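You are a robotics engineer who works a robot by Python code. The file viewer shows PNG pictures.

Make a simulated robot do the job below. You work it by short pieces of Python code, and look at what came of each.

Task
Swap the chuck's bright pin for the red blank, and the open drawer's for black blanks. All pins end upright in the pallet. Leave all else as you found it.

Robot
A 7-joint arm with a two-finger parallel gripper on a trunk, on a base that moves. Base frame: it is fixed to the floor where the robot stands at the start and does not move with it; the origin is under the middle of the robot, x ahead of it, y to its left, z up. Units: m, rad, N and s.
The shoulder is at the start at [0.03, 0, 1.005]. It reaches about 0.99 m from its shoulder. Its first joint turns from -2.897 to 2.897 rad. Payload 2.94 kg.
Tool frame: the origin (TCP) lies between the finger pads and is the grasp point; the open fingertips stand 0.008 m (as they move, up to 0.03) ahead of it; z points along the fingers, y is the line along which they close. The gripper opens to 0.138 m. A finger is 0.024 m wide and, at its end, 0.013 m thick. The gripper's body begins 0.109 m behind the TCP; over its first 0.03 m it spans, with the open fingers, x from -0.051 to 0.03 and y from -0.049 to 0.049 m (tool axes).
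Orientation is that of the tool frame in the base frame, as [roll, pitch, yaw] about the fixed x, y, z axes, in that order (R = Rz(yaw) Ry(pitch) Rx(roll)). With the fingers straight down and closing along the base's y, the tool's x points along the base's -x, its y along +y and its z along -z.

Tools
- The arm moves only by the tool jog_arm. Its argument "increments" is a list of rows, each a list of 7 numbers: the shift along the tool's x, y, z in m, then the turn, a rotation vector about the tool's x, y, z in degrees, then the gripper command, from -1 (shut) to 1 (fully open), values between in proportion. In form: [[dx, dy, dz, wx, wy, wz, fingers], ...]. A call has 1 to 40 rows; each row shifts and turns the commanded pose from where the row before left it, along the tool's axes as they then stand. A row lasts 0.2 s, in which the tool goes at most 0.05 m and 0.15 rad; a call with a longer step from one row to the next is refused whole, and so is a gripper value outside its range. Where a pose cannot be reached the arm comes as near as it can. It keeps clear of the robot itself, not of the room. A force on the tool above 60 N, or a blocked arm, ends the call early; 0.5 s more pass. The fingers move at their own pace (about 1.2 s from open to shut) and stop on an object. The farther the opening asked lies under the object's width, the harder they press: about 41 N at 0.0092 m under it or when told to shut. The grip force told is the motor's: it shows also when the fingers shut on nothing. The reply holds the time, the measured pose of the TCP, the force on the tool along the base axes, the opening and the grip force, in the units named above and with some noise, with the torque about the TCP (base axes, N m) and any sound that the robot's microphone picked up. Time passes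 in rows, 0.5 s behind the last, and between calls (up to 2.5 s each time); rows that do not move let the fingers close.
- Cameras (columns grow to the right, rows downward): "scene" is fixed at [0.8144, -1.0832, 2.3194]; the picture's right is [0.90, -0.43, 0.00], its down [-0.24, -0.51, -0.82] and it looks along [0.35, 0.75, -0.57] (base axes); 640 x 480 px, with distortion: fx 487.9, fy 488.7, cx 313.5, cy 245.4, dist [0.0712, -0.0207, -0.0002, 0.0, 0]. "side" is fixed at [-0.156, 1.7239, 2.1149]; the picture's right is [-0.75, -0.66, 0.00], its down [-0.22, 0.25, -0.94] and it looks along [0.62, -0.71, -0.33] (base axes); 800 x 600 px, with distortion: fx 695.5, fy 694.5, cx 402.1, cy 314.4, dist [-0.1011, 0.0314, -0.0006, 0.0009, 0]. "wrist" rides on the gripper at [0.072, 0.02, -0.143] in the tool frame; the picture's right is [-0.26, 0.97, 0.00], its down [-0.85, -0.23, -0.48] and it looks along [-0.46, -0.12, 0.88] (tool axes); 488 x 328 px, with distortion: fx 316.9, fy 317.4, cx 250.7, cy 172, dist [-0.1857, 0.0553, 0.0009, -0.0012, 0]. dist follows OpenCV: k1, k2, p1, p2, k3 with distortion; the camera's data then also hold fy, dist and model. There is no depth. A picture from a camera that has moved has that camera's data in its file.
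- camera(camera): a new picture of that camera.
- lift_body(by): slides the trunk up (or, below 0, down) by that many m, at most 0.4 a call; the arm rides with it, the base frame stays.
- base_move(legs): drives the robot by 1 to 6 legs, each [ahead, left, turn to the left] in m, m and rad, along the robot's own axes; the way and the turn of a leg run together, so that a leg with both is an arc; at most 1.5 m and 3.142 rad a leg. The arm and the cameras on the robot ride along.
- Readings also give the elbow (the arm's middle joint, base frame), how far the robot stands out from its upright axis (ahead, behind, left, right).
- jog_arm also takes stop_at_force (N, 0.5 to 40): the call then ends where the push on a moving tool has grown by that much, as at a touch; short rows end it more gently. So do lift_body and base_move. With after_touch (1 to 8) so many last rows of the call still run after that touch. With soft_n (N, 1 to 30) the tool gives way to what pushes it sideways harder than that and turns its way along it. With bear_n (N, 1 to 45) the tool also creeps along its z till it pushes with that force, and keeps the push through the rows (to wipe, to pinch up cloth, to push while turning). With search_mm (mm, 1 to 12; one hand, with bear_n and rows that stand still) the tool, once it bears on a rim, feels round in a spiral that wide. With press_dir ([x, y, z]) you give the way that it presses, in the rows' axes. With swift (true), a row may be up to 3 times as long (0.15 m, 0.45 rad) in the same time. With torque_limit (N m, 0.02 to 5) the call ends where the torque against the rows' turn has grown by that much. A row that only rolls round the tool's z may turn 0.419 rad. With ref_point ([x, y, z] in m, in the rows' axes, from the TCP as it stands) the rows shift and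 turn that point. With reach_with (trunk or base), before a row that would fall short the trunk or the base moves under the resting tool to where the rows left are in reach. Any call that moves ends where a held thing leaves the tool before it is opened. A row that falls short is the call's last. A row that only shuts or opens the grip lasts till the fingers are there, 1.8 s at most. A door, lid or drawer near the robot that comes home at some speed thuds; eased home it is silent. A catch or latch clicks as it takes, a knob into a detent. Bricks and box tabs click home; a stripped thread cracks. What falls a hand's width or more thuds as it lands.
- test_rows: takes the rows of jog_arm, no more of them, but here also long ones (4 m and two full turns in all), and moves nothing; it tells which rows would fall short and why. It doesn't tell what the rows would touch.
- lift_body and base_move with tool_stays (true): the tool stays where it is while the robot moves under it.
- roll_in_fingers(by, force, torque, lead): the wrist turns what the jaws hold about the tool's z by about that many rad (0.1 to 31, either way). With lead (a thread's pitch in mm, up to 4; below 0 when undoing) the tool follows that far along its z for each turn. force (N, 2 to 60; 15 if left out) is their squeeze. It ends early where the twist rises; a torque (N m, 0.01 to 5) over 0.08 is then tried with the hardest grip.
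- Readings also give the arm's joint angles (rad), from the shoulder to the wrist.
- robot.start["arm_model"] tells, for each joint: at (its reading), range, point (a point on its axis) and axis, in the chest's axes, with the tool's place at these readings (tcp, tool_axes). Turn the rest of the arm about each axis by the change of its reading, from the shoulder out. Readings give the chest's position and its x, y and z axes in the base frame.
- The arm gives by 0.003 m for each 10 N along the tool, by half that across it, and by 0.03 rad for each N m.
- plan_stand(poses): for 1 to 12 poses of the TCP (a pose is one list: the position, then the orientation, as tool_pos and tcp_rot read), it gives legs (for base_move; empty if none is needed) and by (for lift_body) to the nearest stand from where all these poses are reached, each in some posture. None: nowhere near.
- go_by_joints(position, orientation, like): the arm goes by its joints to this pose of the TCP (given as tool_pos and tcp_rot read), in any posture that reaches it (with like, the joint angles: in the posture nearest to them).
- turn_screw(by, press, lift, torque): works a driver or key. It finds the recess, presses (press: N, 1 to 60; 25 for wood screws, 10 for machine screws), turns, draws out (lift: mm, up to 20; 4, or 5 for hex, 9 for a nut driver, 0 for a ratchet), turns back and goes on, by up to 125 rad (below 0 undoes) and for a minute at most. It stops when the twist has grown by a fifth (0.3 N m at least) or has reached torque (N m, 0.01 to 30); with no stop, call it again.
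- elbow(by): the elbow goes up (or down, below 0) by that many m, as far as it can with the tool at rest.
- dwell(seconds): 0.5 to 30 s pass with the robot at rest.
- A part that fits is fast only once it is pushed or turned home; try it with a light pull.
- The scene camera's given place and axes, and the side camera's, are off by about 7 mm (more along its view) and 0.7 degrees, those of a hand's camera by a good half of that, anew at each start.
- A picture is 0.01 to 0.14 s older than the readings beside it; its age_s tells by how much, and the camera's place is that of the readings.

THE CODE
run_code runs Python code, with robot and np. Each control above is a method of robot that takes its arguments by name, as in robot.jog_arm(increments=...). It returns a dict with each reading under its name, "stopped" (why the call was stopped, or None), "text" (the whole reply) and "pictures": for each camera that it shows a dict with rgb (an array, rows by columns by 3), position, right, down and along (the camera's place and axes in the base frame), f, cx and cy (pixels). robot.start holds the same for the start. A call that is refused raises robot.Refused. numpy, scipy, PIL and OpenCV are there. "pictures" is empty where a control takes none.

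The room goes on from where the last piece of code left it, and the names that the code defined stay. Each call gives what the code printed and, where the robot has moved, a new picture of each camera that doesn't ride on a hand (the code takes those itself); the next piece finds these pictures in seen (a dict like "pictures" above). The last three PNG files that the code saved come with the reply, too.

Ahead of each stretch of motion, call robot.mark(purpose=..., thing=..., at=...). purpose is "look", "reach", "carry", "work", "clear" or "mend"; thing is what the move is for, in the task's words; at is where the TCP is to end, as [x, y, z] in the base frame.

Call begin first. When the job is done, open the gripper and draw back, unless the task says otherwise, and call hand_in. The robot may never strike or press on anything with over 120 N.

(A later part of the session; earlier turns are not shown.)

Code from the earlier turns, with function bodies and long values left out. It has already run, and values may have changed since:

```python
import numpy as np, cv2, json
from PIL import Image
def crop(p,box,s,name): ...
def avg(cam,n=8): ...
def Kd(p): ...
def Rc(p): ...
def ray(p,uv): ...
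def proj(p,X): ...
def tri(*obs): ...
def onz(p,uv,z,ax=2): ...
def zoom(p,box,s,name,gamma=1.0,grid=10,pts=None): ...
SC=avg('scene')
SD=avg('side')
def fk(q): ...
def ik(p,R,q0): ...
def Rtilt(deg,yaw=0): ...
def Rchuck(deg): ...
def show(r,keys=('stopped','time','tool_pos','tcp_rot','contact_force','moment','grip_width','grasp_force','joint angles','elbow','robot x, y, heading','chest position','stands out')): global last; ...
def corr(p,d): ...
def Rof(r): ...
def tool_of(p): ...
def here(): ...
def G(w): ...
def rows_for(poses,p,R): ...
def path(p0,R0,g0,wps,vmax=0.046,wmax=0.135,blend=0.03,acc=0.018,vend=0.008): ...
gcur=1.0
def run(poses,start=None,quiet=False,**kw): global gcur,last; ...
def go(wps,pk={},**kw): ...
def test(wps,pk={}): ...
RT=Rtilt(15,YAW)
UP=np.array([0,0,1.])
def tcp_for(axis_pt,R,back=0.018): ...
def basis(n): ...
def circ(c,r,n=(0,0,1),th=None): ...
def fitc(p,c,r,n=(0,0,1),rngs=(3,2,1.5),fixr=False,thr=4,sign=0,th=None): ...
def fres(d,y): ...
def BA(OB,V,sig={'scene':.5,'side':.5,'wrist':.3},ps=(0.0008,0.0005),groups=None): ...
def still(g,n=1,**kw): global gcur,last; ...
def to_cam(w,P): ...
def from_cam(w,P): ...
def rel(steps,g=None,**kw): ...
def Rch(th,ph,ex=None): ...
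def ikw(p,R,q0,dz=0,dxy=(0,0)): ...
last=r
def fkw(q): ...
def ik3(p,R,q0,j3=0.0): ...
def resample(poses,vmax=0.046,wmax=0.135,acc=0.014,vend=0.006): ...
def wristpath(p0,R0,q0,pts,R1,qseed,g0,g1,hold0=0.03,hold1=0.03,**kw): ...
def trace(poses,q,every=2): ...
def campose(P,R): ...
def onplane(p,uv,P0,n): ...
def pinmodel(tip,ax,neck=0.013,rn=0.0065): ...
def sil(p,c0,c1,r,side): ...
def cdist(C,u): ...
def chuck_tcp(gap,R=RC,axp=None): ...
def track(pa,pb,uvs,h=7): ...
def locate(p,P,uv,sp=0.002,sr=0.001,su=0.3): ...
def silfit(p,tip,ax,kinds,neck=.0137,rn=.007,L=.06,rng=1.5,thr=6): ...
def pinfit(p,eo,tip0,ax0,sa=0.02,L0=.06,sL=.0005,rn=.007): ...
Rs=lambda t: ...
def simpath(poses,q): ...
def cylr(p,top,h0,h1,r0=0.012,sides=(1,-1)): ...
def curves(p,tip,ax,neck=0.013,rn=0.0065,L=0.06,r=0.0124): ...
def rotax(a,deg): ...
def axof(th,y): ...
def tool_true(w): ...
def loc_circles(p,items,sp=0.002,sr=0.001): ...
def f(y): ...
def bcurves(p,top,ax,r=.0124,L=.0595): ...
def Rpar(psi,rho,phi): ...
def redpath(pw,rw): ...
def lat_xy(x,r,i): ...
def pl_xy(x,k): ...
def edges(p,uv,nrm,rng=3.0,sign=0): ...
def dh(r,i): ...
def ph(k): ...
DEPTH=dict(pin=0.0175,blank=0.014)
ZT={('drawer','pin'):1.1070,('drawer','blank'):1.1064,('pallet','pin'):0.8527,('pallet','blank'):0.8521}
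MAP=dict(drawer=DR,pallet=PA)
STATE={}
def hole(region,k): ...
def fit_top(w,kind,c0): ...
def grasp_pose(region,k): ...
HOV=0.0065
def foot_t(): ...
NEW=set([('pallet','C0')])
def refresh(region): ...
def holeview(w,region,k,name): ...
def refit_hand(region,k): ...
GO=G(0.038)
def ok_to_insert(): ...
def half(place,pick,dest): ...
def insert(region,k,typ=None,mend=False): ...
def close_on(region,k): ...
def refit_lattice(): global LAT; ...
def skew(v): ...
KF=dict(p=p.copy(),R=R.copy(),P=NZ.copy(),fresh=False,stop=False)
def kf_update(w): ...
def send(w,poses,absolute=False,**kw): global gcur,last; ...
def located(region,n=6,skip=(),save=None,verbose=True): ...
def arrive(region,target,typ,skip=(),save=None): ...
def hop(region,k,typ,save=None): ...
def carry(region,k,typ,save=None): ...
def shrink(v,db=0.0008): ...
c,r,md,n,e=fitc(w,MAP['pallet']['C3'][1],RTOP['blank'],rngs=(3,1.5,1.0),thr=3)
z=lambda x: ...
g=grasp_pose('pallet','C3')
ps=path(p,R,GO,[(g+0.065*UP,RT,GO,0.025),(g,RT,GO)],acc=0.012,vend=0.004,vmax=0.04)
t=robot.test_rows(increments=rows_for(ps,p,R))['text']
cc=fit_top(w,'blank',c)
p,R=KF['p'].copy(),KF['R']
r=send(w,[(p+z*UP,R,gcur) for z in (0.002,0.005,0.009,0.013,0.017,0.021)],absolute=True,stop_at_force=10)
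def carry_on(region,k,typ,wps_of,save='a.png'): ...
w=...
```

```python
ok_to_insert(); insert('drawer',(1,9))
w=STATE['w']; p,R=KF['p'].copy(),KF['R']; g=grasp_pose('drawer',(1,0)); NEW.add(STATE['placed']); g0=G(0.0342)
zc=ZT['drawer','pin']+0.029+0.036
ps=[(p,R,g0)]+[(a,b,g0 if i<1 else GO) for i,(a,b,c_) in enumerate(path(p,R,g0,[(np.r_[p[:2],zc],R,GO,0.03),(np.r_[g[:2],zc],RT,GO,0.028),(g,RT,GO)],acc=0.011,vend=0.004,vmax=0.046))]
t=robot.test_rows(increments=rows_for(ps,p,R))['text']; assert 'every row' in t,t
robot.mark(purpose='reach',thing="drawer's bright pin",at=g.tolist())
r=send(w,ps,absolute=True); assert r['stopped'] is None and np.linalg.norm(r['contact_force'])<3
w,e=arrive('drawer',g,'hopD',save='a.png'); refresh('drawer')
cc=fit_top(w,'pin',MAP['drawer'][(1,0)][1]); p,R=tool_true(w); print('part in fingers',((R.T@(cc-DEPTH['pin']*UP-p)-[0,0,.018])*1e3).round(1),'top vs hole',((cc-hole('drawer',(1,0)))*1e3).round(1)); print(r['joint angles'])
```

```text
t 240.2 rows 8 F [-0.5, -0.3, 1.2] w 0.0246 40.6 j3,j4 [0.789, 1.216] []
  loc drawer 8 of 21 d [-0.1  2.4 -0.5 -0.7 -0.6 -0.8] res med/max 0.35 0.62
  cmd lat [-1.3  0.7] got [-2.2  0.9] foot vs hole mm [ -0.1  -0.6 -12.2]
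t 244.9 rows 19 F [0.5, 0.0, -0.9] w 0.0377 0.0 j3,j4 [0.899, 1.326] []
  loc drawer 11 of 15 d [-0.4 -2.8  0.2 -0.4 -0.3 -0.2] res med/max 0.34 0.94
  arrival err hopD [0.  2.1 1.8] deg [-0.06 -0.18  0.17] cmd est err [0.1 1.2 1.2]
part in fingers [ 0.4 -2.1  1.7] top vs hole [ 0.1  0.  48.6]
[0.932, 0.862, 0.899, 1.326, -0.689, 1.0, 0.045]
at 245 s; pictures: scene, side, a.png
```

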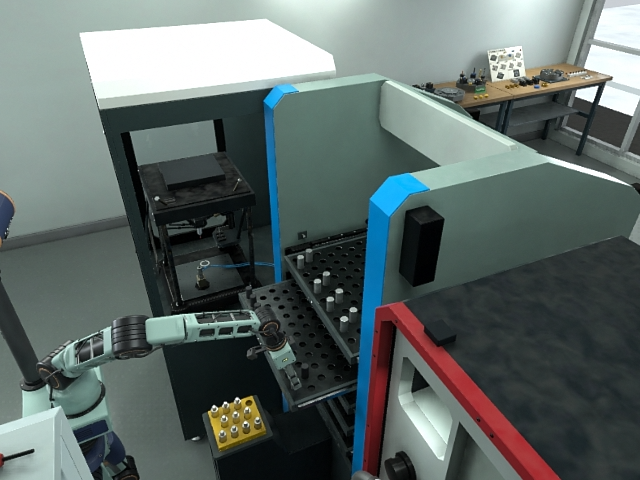

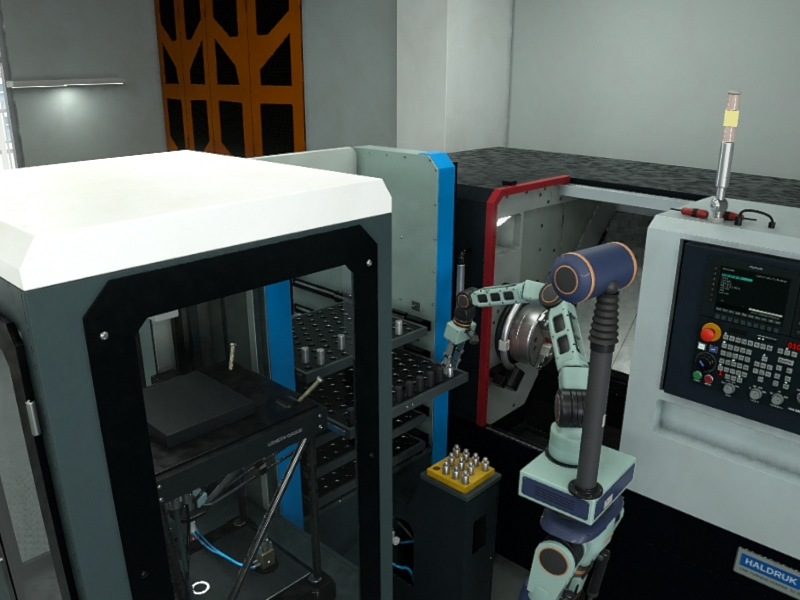

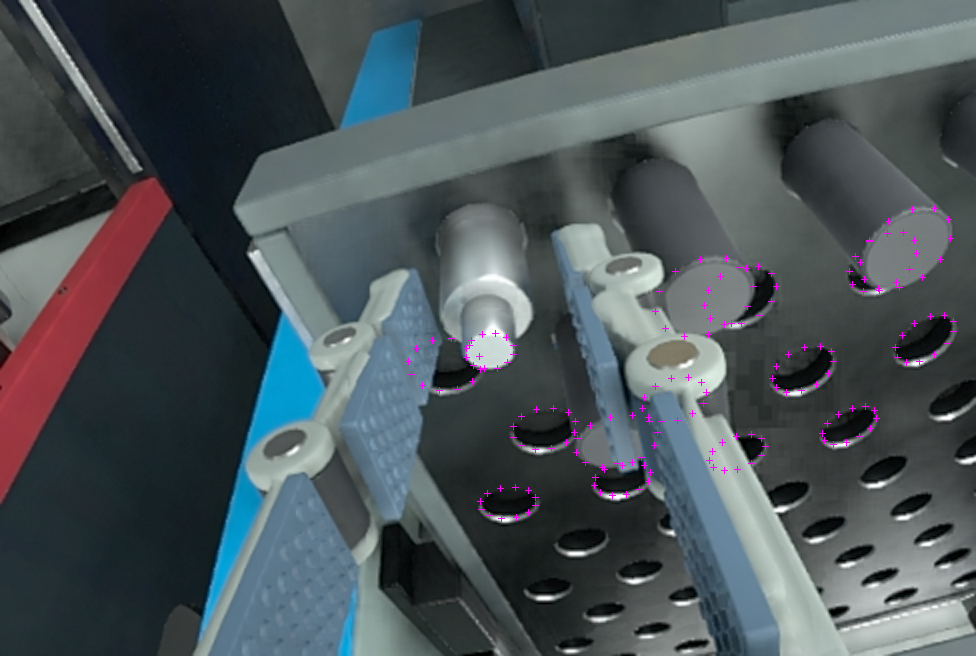

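```python
close_on('drawer',(1,0))
w=carry('pallet','C3','toP',save='a.png'); holeview(w,'pallet','C3','b.png'); print(last['joint angles'])
```

```text
part in fingers (tool mm) [ 0.4 -2.1  1.7]
t 245.7 rows 2 F [-0.1, -0.4, 0.0] w 0.0248 40.3 j3,j4 [0.899, 1.325] []
  loc drawer 9 of 14 d [-0.3 -0.7  0.1 -0.3 -0.1  0.7] res med/max 0.4 0.88
  held pin top in tool [-5.1  0.  -0.1] px [249.  176.1]
t 249.6 rows 17 F [0.8, -0.1, -1.2] w 0.0248 40.9 j3,j4 [0.314, 1.984] []
  loc pallet 5 of 5 d [ 0.  -0.2  0.3 -0.1 -0.8  0.2] res med/max 0.3 0.87
  arrival err toP [-1.   0.3 -0.3] deg [-0.02  0.23  0.09] cmd est err [-0.6  0.1 -0.1]
  slide mm 0.0 off-line px 0.1 foot arc px 0.5
  foot->hole mm [ 1.3 -0.3 -6.2]
[0.363, 0.843, 0.314, 1.984, -1.211, 0.215, 1.045]
at 250 s; pictures: scene, side, a.png, b.png
```

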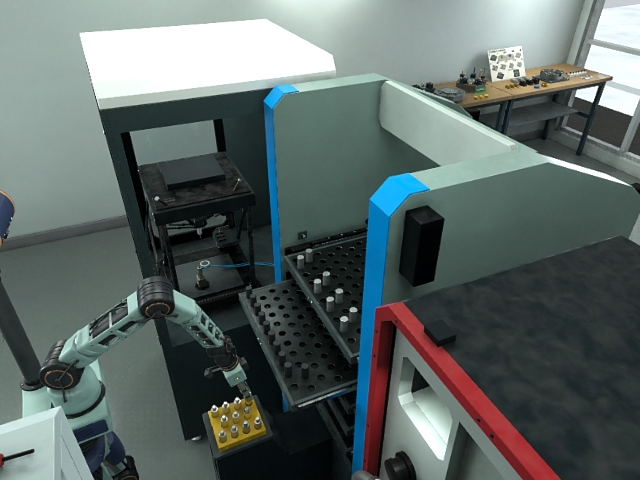

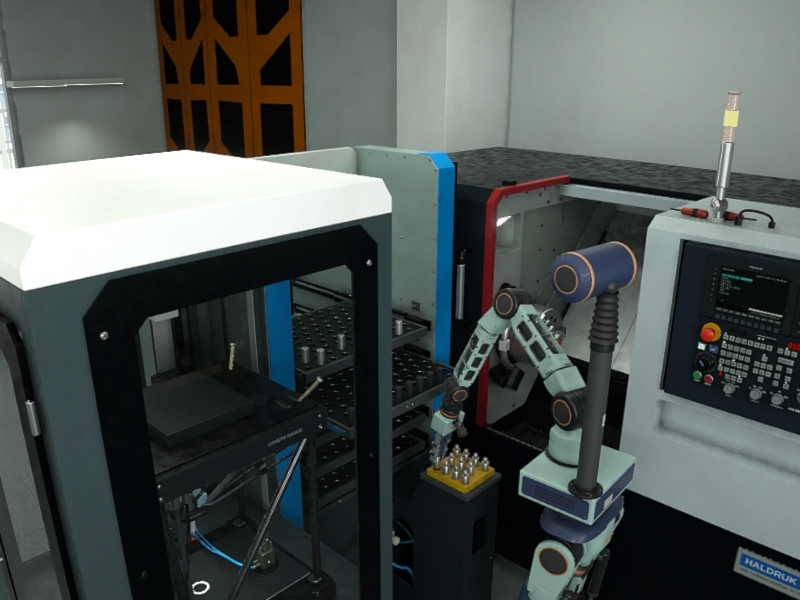

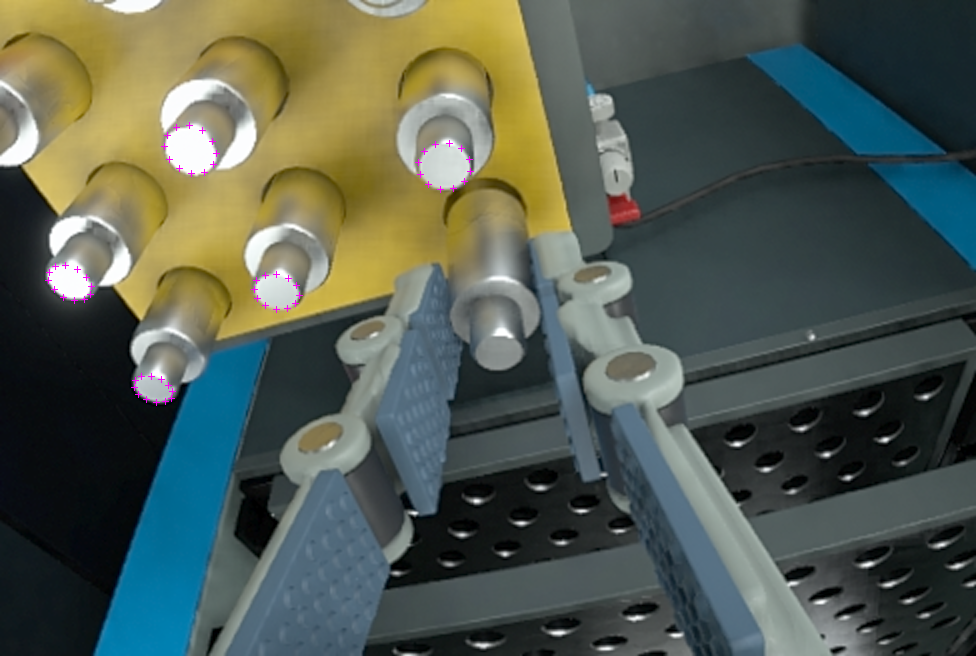

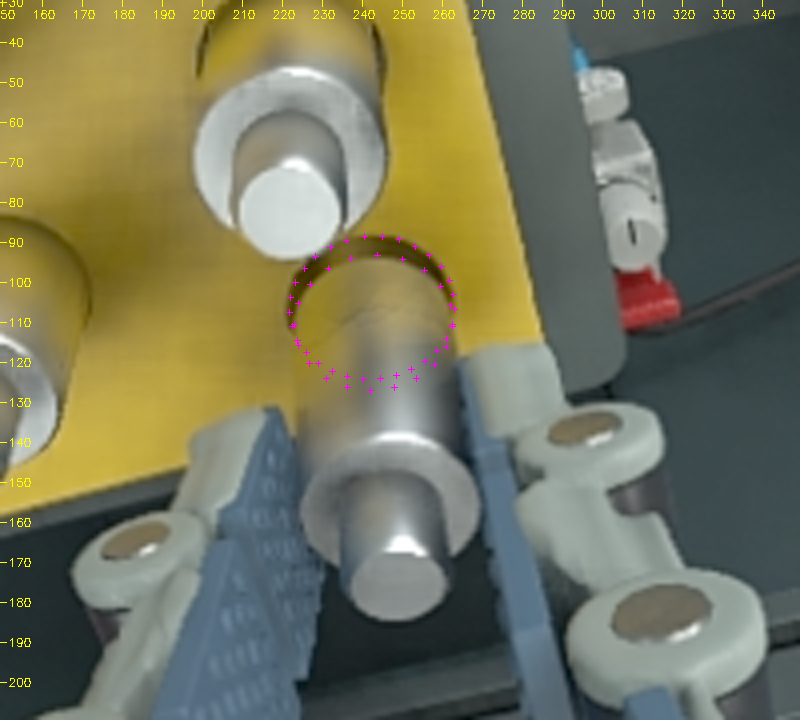

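```python
ok_to_insert(); insert('pallet','C3')
w=STATE['w']; p,R=KF['p'].copy(),KF['R']; g=grasp_pose('drawer',(2,1)); NEW.add(STATE['placed']); g0=G(0.0342)
print(g, MAP['drawer'][(2,1)], hole('drawer',(2,1)))
wps=[(p+0.085*UP,R,GO,0.03),(np.array([1.10,g[1]+0.25*(p[1]-g[1]),1.19]),RT,GO,0.07),(g+0.062*UP,RT,GO,0.026),(g,RT,GO)]
ps=[(p,R,g0),(p+0.005*UP,R,GO),(p+0.013*UP,R,GO)]+path(p+0.013*UP,R,GO,wps,acc=0.012,vend=0.004)
t=robot.test_rows(increments=rows_for(ps,p,R))['text']; assert 'every row' in t,t
assert all(a[2]>1.15 for a,b,c_ in ps if 1.15<a[0]<1.238)
robot.mark(purpose='reach',thing='black blank',at=g.tolist())
r=send(w,ps,absolute=True); assert r['stopped'] is None and np.linalg.norm(r['contact_force'])<3
w,e=arrive('drawer',g,'hopD',save='a.png'); refresh('drawer')
cc=fit_top(w,'blank',MAP['drawer'][(2,1)][1]); p,R=tool_true(w); print('part in fingers',((R.T@(cc-DEPTH['blank']*UP-p)-[0,0,.018])*1e3).round(1),'top vs hole',((cc-hole('drawer',(2,1)))*1e3).round(1)); print(r['joint angles'])
```

```text
t 251.9 rows 9 F [-0.8, 1.6, 0.4] w 0.0248 41.0 j3,j4 [0.22, 1.963] ['stopped in row 9: (force)']
  loc pallet 5 of 5 d [ 0.  -0.1  0.2 -0.5 -1.3 -0.8] res med/max 0.3 0.92
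  cmd lat [ 0.5 -0. ] got [ 0.6 -0.5] foot vs hole mm [ -0.5  -0.2 -14.8]
[ 1.2517 -0.088   1.1098] ('blank', array([ 1.2564, -0.0882,  1.1064])) [ 1.2556 -0.0874  1.0584]
t 256.5 rows 20 F [-0.1, 0.4, 0.0] w 0.0378 0.0 j3,j4 [0.862, 1.091] []
  loc drawer 14 of 16 d [-0.5 -3.4  0.1 -0.4  0.1 -0.3] res med/max 0.51 1.06
  arrival err hopD [ 1.3 -0.9  1.7] deg [0.06 0.21 0.17] cmd est err [ 0.7 -0.4  1. ]
part in fingers [1.7 1.  1.3] top vs hole [ 0.8 -0.7 48. ]
[0.768, 0.96, 0.862, 1.091, -0.702, 1.103, 0.045]
at 256 s; pictures: scene, side, a.png
```

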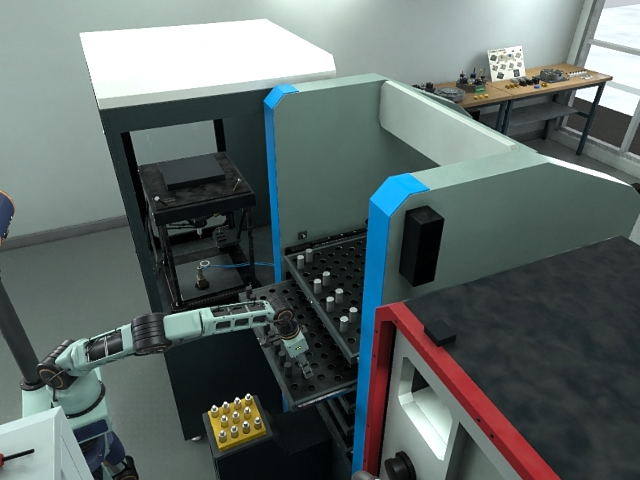

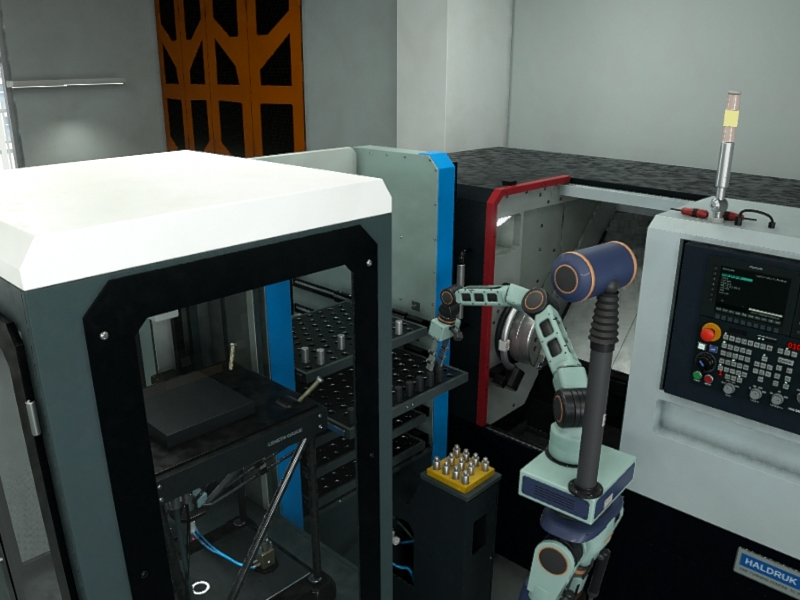

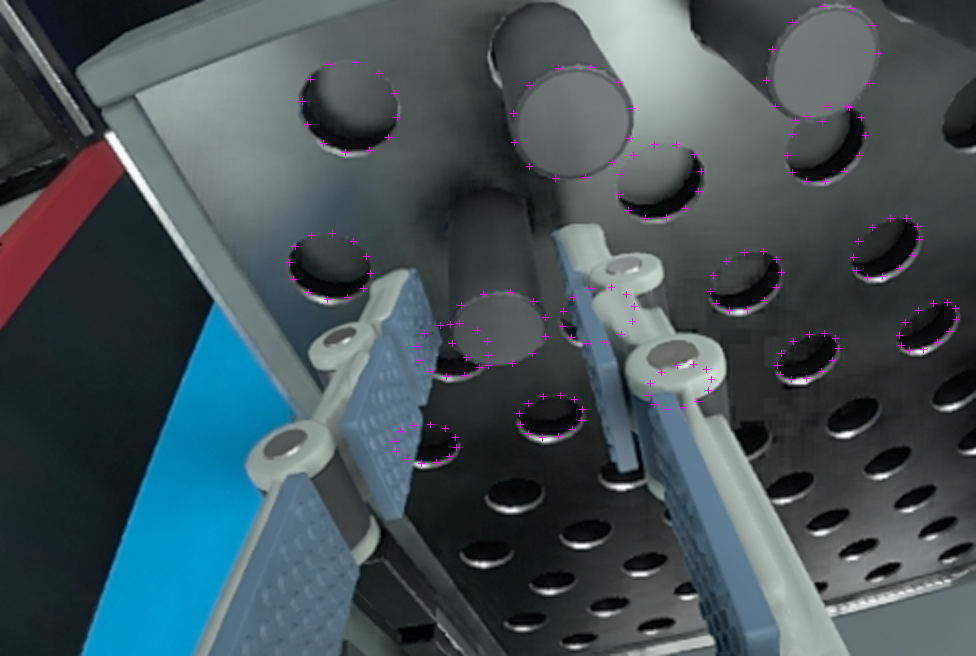

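```python
close_on('drawer',(2,1))
w=STATE['w']; p,R=KF['p'].copy(),KF['R']; k=(1,0); hv=hole('drawer',k)+HOV*UP-RT@foot_t(); g=gcur
pre=[0.003,0.008,0.014]
ps=[(p+z*UP,R,g) for z in pre]+path(p+pre[-1]*UP,R,g,[(p+0.056*UP,R,g,0.016),(hv+0.038*UP,RT,g,0.016),(hv,RT,g)],acc=0.010,vend=0.005)
t=robot.test_rows(increments=rows_for(ps,p,R))['text']; assert 'every row' in t,t
robot.mark(purpose='carry',thing='black blank',at=(hv-(HOV+0.012)*UP).tolist())
r=send(w,ps,absolute=True); assert r['stopped'] is None and 0.0235<r['grip_width']<0.026
w,e=arrive('drawer',hv,'toD',skip=(k,),save='a.png'); STATE['fit']=refit_hand('drawer',k); holeview(w,'drawer',k,'b.png')
```

```text
part in fingers (tool mm) [1.7 1.  1.3]
t 257.2 rows 1 F [-0.4, 0.3, 0.2] w 0.0245 40.5 j3,j4 [0.862, 1.093] []
  loc drawer 10 of 15 d [-0.2 -4.1  0.5 -0.4  0.1 -0.1] res med/max 0.4 0.89
  held blank top in tool [-1.9 -0.4  5.7] px [246.6 165.4]
t 259.7 rows 10 F [-0.2, 0.1, -1.5] w 0.0245 40.6 j3,j4 [0.902, 1.281] []
  loc drawer 12 of 16 d [-0.5 -1.   0.1  0.3 -0.4  0.7] res med/max 0.31 0.87
  arrival err toD [-0.2  0.1 -1. ] deg [0.09 0.26 0.15] cmd est err [-0.   0.  -0.4]
  slide mm 0.0 off-line px 0.1 foot arc px 0.1
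  foot->hole mm [ 0.5 -0.2 -5.5]
at 260 s; pictures: scene, side, a.png, b.png
```

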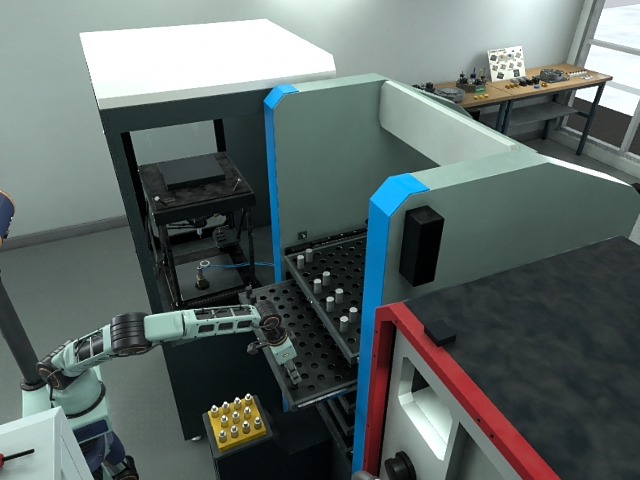

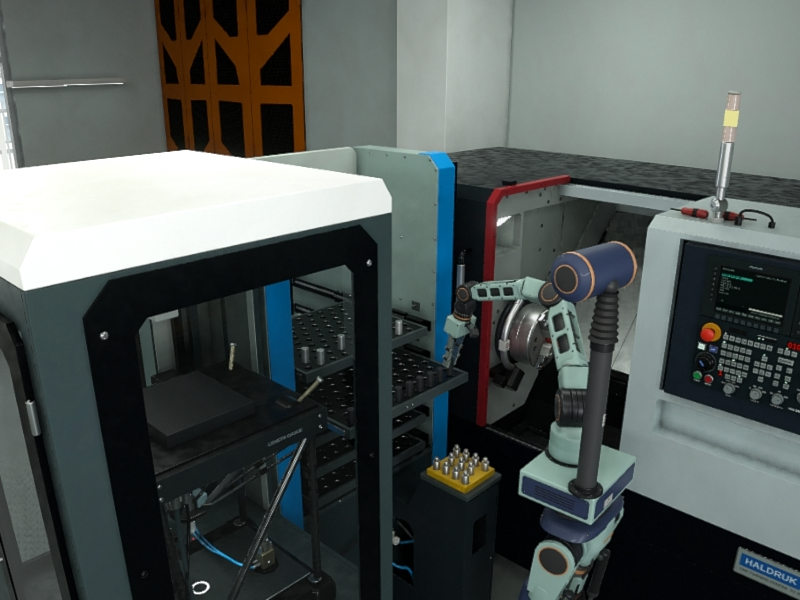

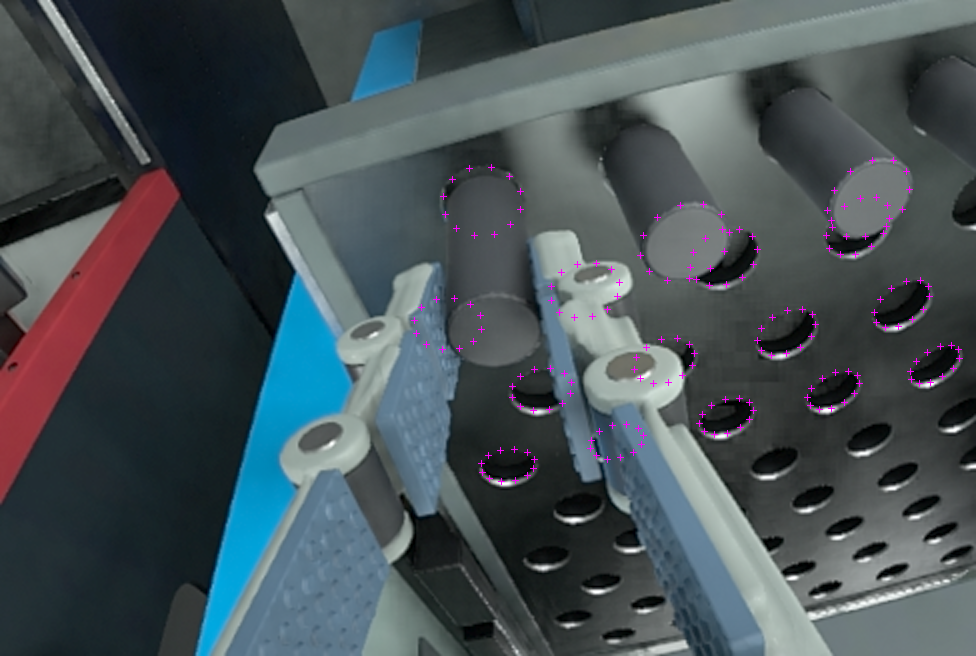

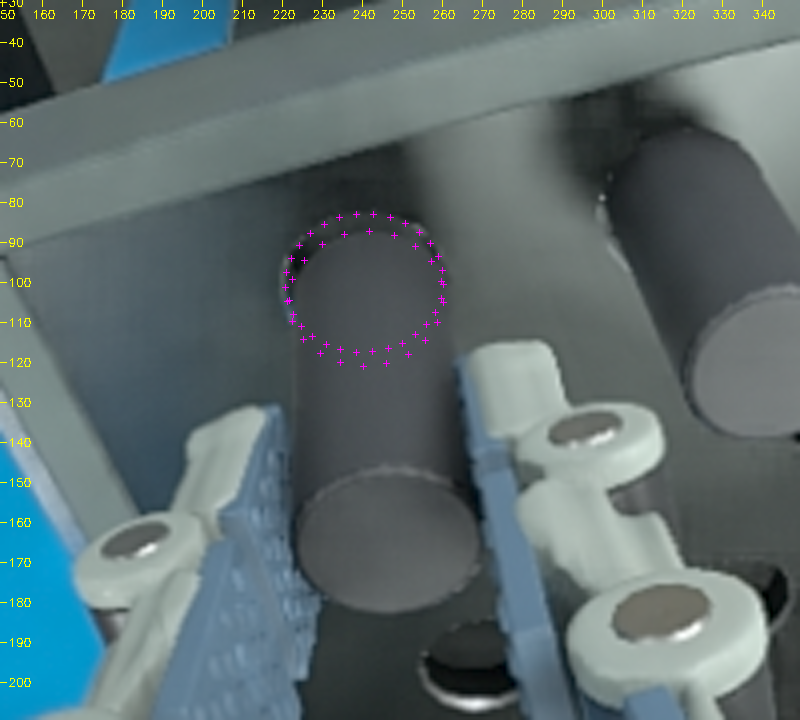

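```python
ok_to_insert(); insert('drawer',(1,0))
w=STATE['w']; p,R=KF['p'].copy(),KF['R']; NEW.add(STATE['placed']); g0=G(0.0342); end=np.array([1.02,-0.02,1.25])
pp=path(p,R,g0,[(p+0.085*UP,R,GO,0.035),(end,RT,GO)],acc=0.012,vend=0.008)
ps=[(p,R,g0)]+[(a,b,g0 if i<1 else (GO if a[2]<1.175 else 1.0)) for i,(a,b,c_) in enumerate(pp)]
t=robot.test_rows(increments=rows_for(ps,p,R))['text']; assert 'every row' in t,t
robot.mark(purpose='clear',thing='black blank',at=end.tolist())
r=send(w,ps,absolute=True); print(r['stopped'])
w=avg('wrist',8); zoom(w,(0,0,488,328),2,'a.png',0.7,grid=0)
s=avg('scene',10); zoom(s,(190,240,380,460),5,'b.png',0.65)
s2=avg('side',10); zoom(s2,(320,290,580,510),4,'c.png',0.65)
```

```text
t 262.0 rows 8 F [0.0, -0.1, -1.8] w 0.0245 41.2 j3,j4 [0.885, 1.304] ['stopped in row 8: (force)']
  loc drawer 9 of 15 d [-0.1 -1.3 -0.3  1.2  0.3  0.2] res med/max 0.44 1.0
  cmd lat [ 0. -0.] got [-0.1 -0.1] foot vs hole mm [ -0.6  -0.1 -11.5]
t 264.9 rows 11 F [0.0, -0.6, 0.1] w 0.1373 0.1 j3,j4 [1.456, 1.883] []
None
at 265 s; pictures: scene, side, a.png, b.png, c.png
```

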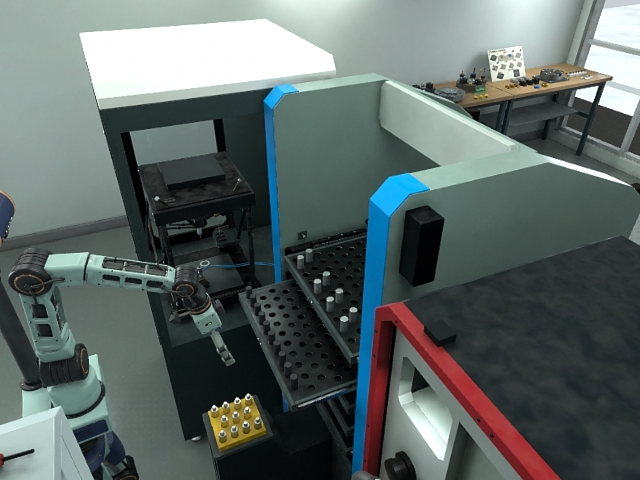

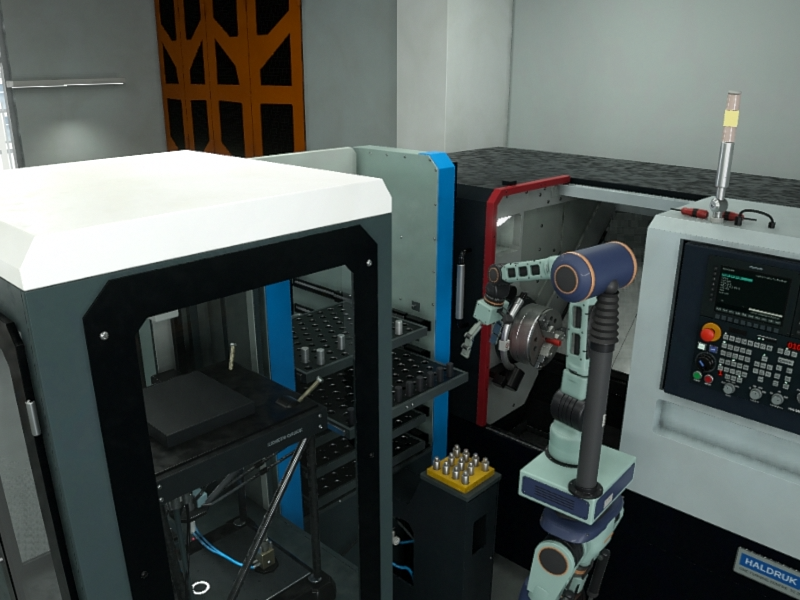

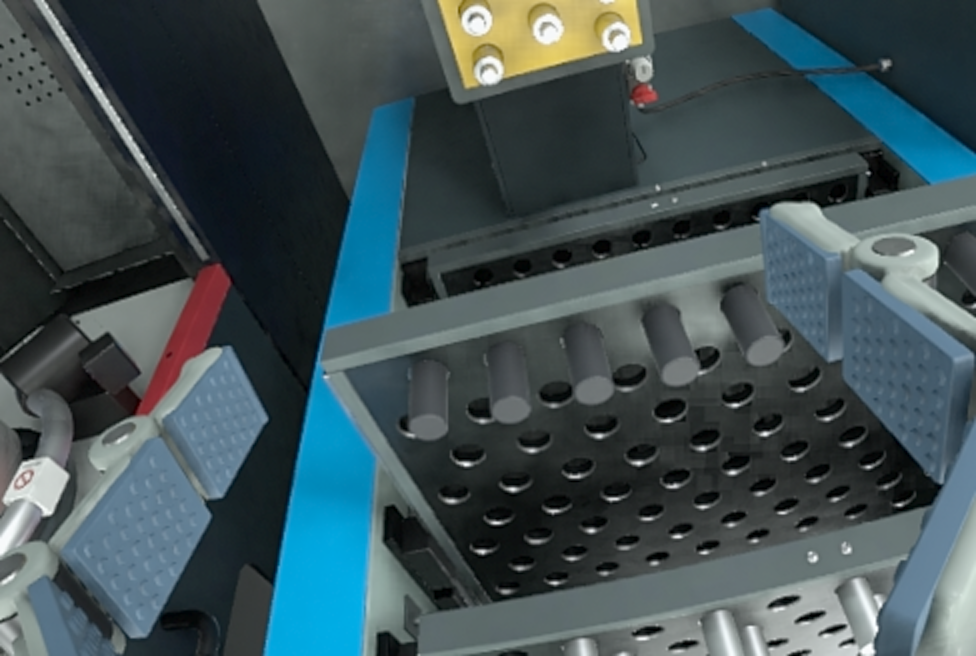

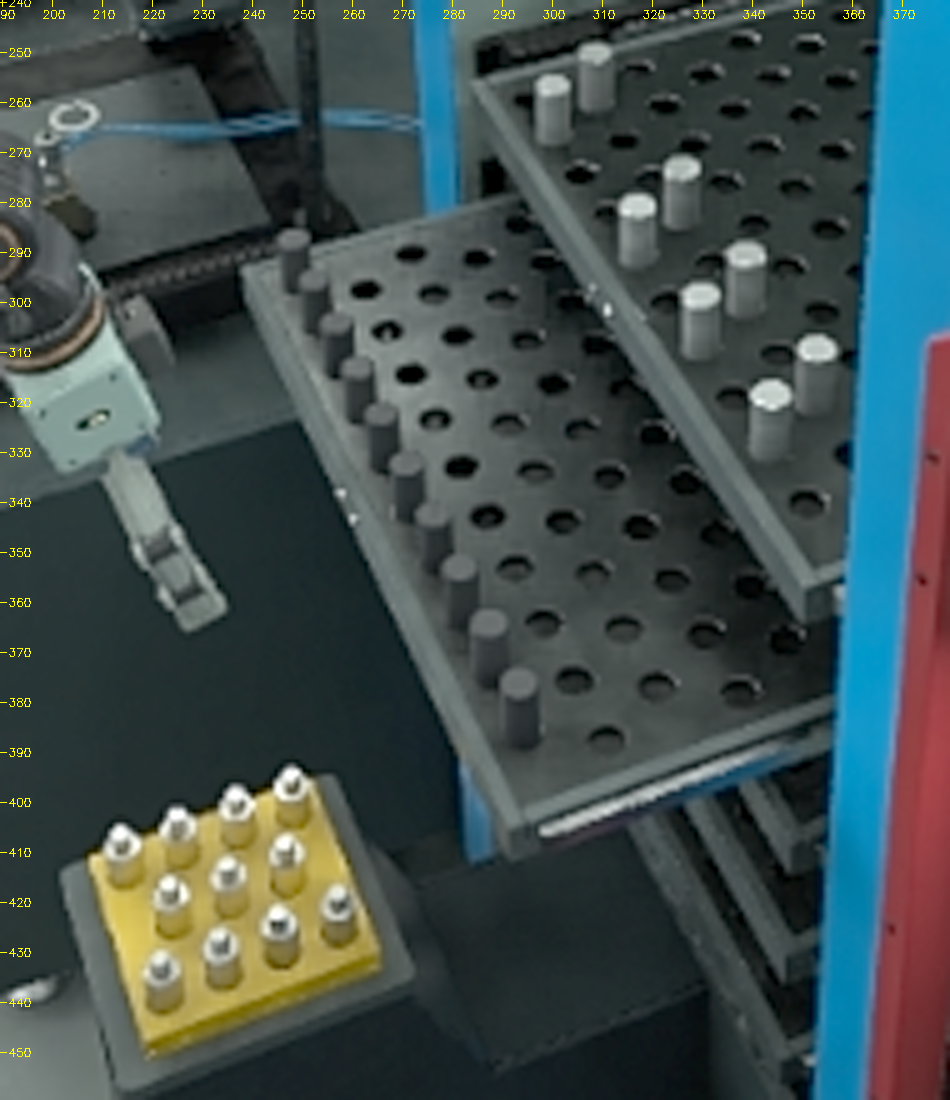

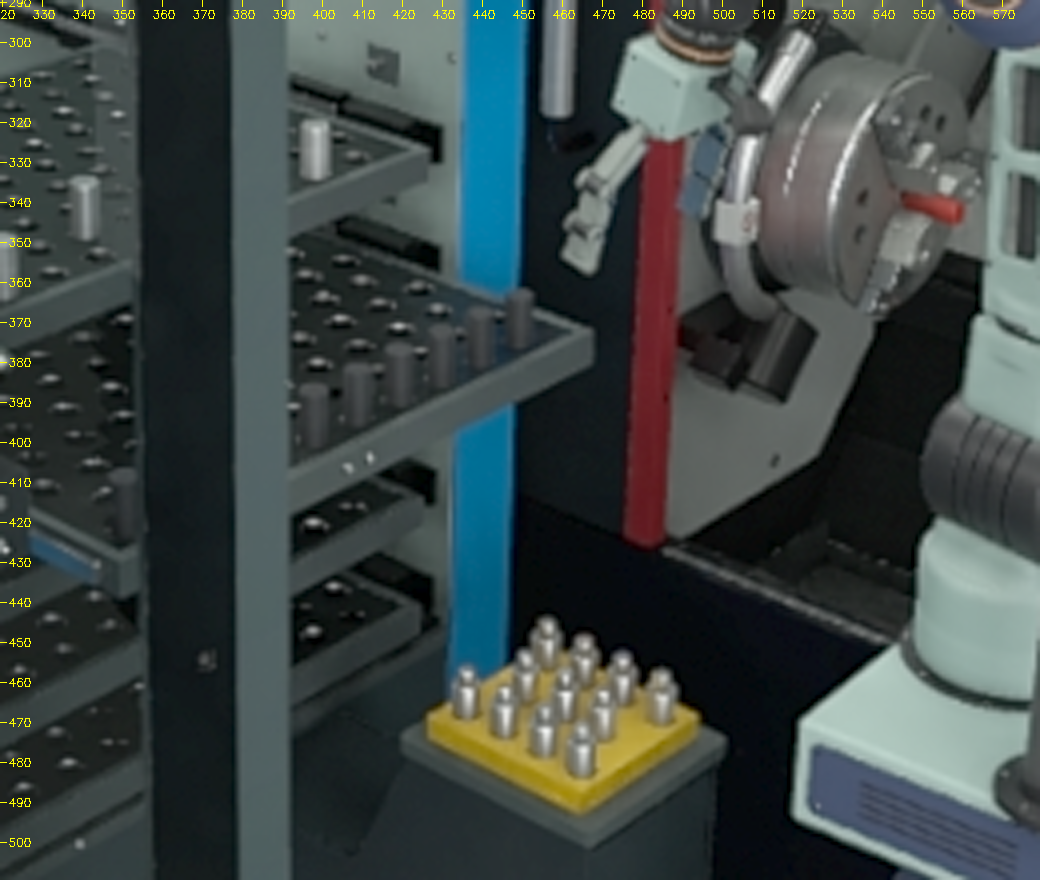

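```python
def dif(a,b):
    a=a['rgb'].astype(float); b=b['rgb'].astype(float); b*=np.median(a.reshape(-1,3),0)/np.median(b.reshape(-1,3),0)
    return (128+2*(a-b)).clip(0,255).astype(np.uint8)
Image.fromarray(cv2.resize(dif(s,SC),None,fx=1.6,fy=1.6)).save('a.png'); Image.fromarray(cv2.resize(dif(s2,SD),None,fx=1.4,fy=1.4)).save('b.png')
z=lambda x:cv2.resize(x[300:385,500:580],None,fx=7,fy=7,interpolation=cv2.INTER_CUBIC)
Image.fromarray(np.hstack([z(SD['rgb']),z(s2['rgb'])])).save('c.png')
```

```text
at 265 s; pictures: a.png, b.png, c.png
```

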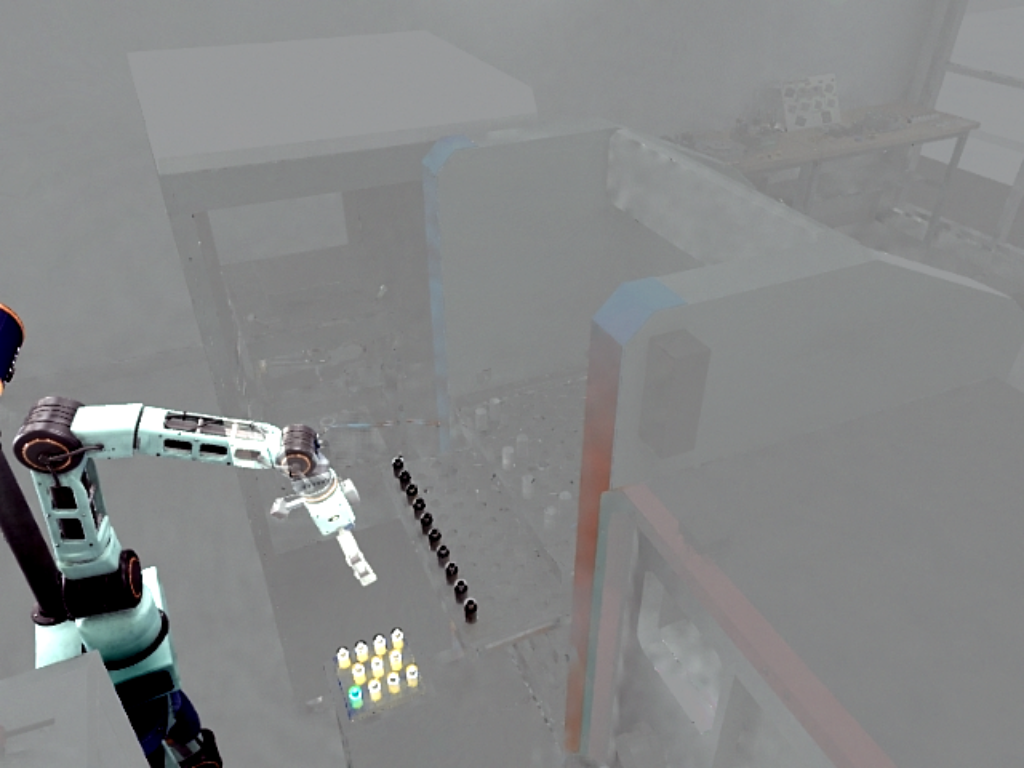

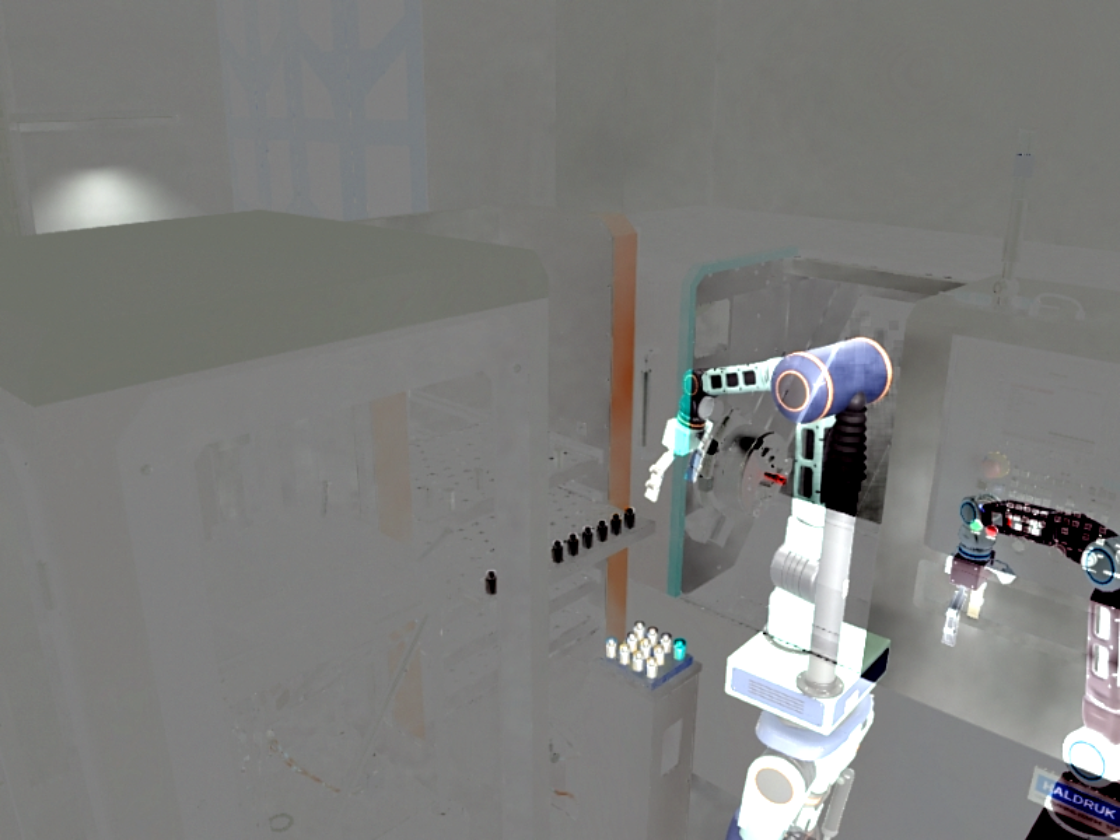

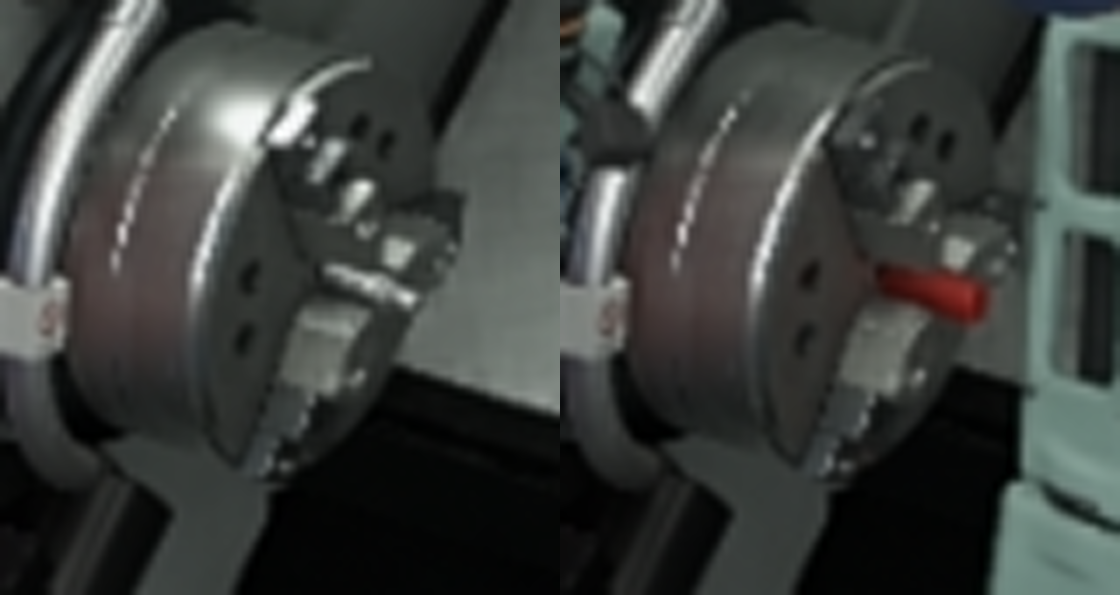

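Request:
hand_in()

```text
Handed in.
```

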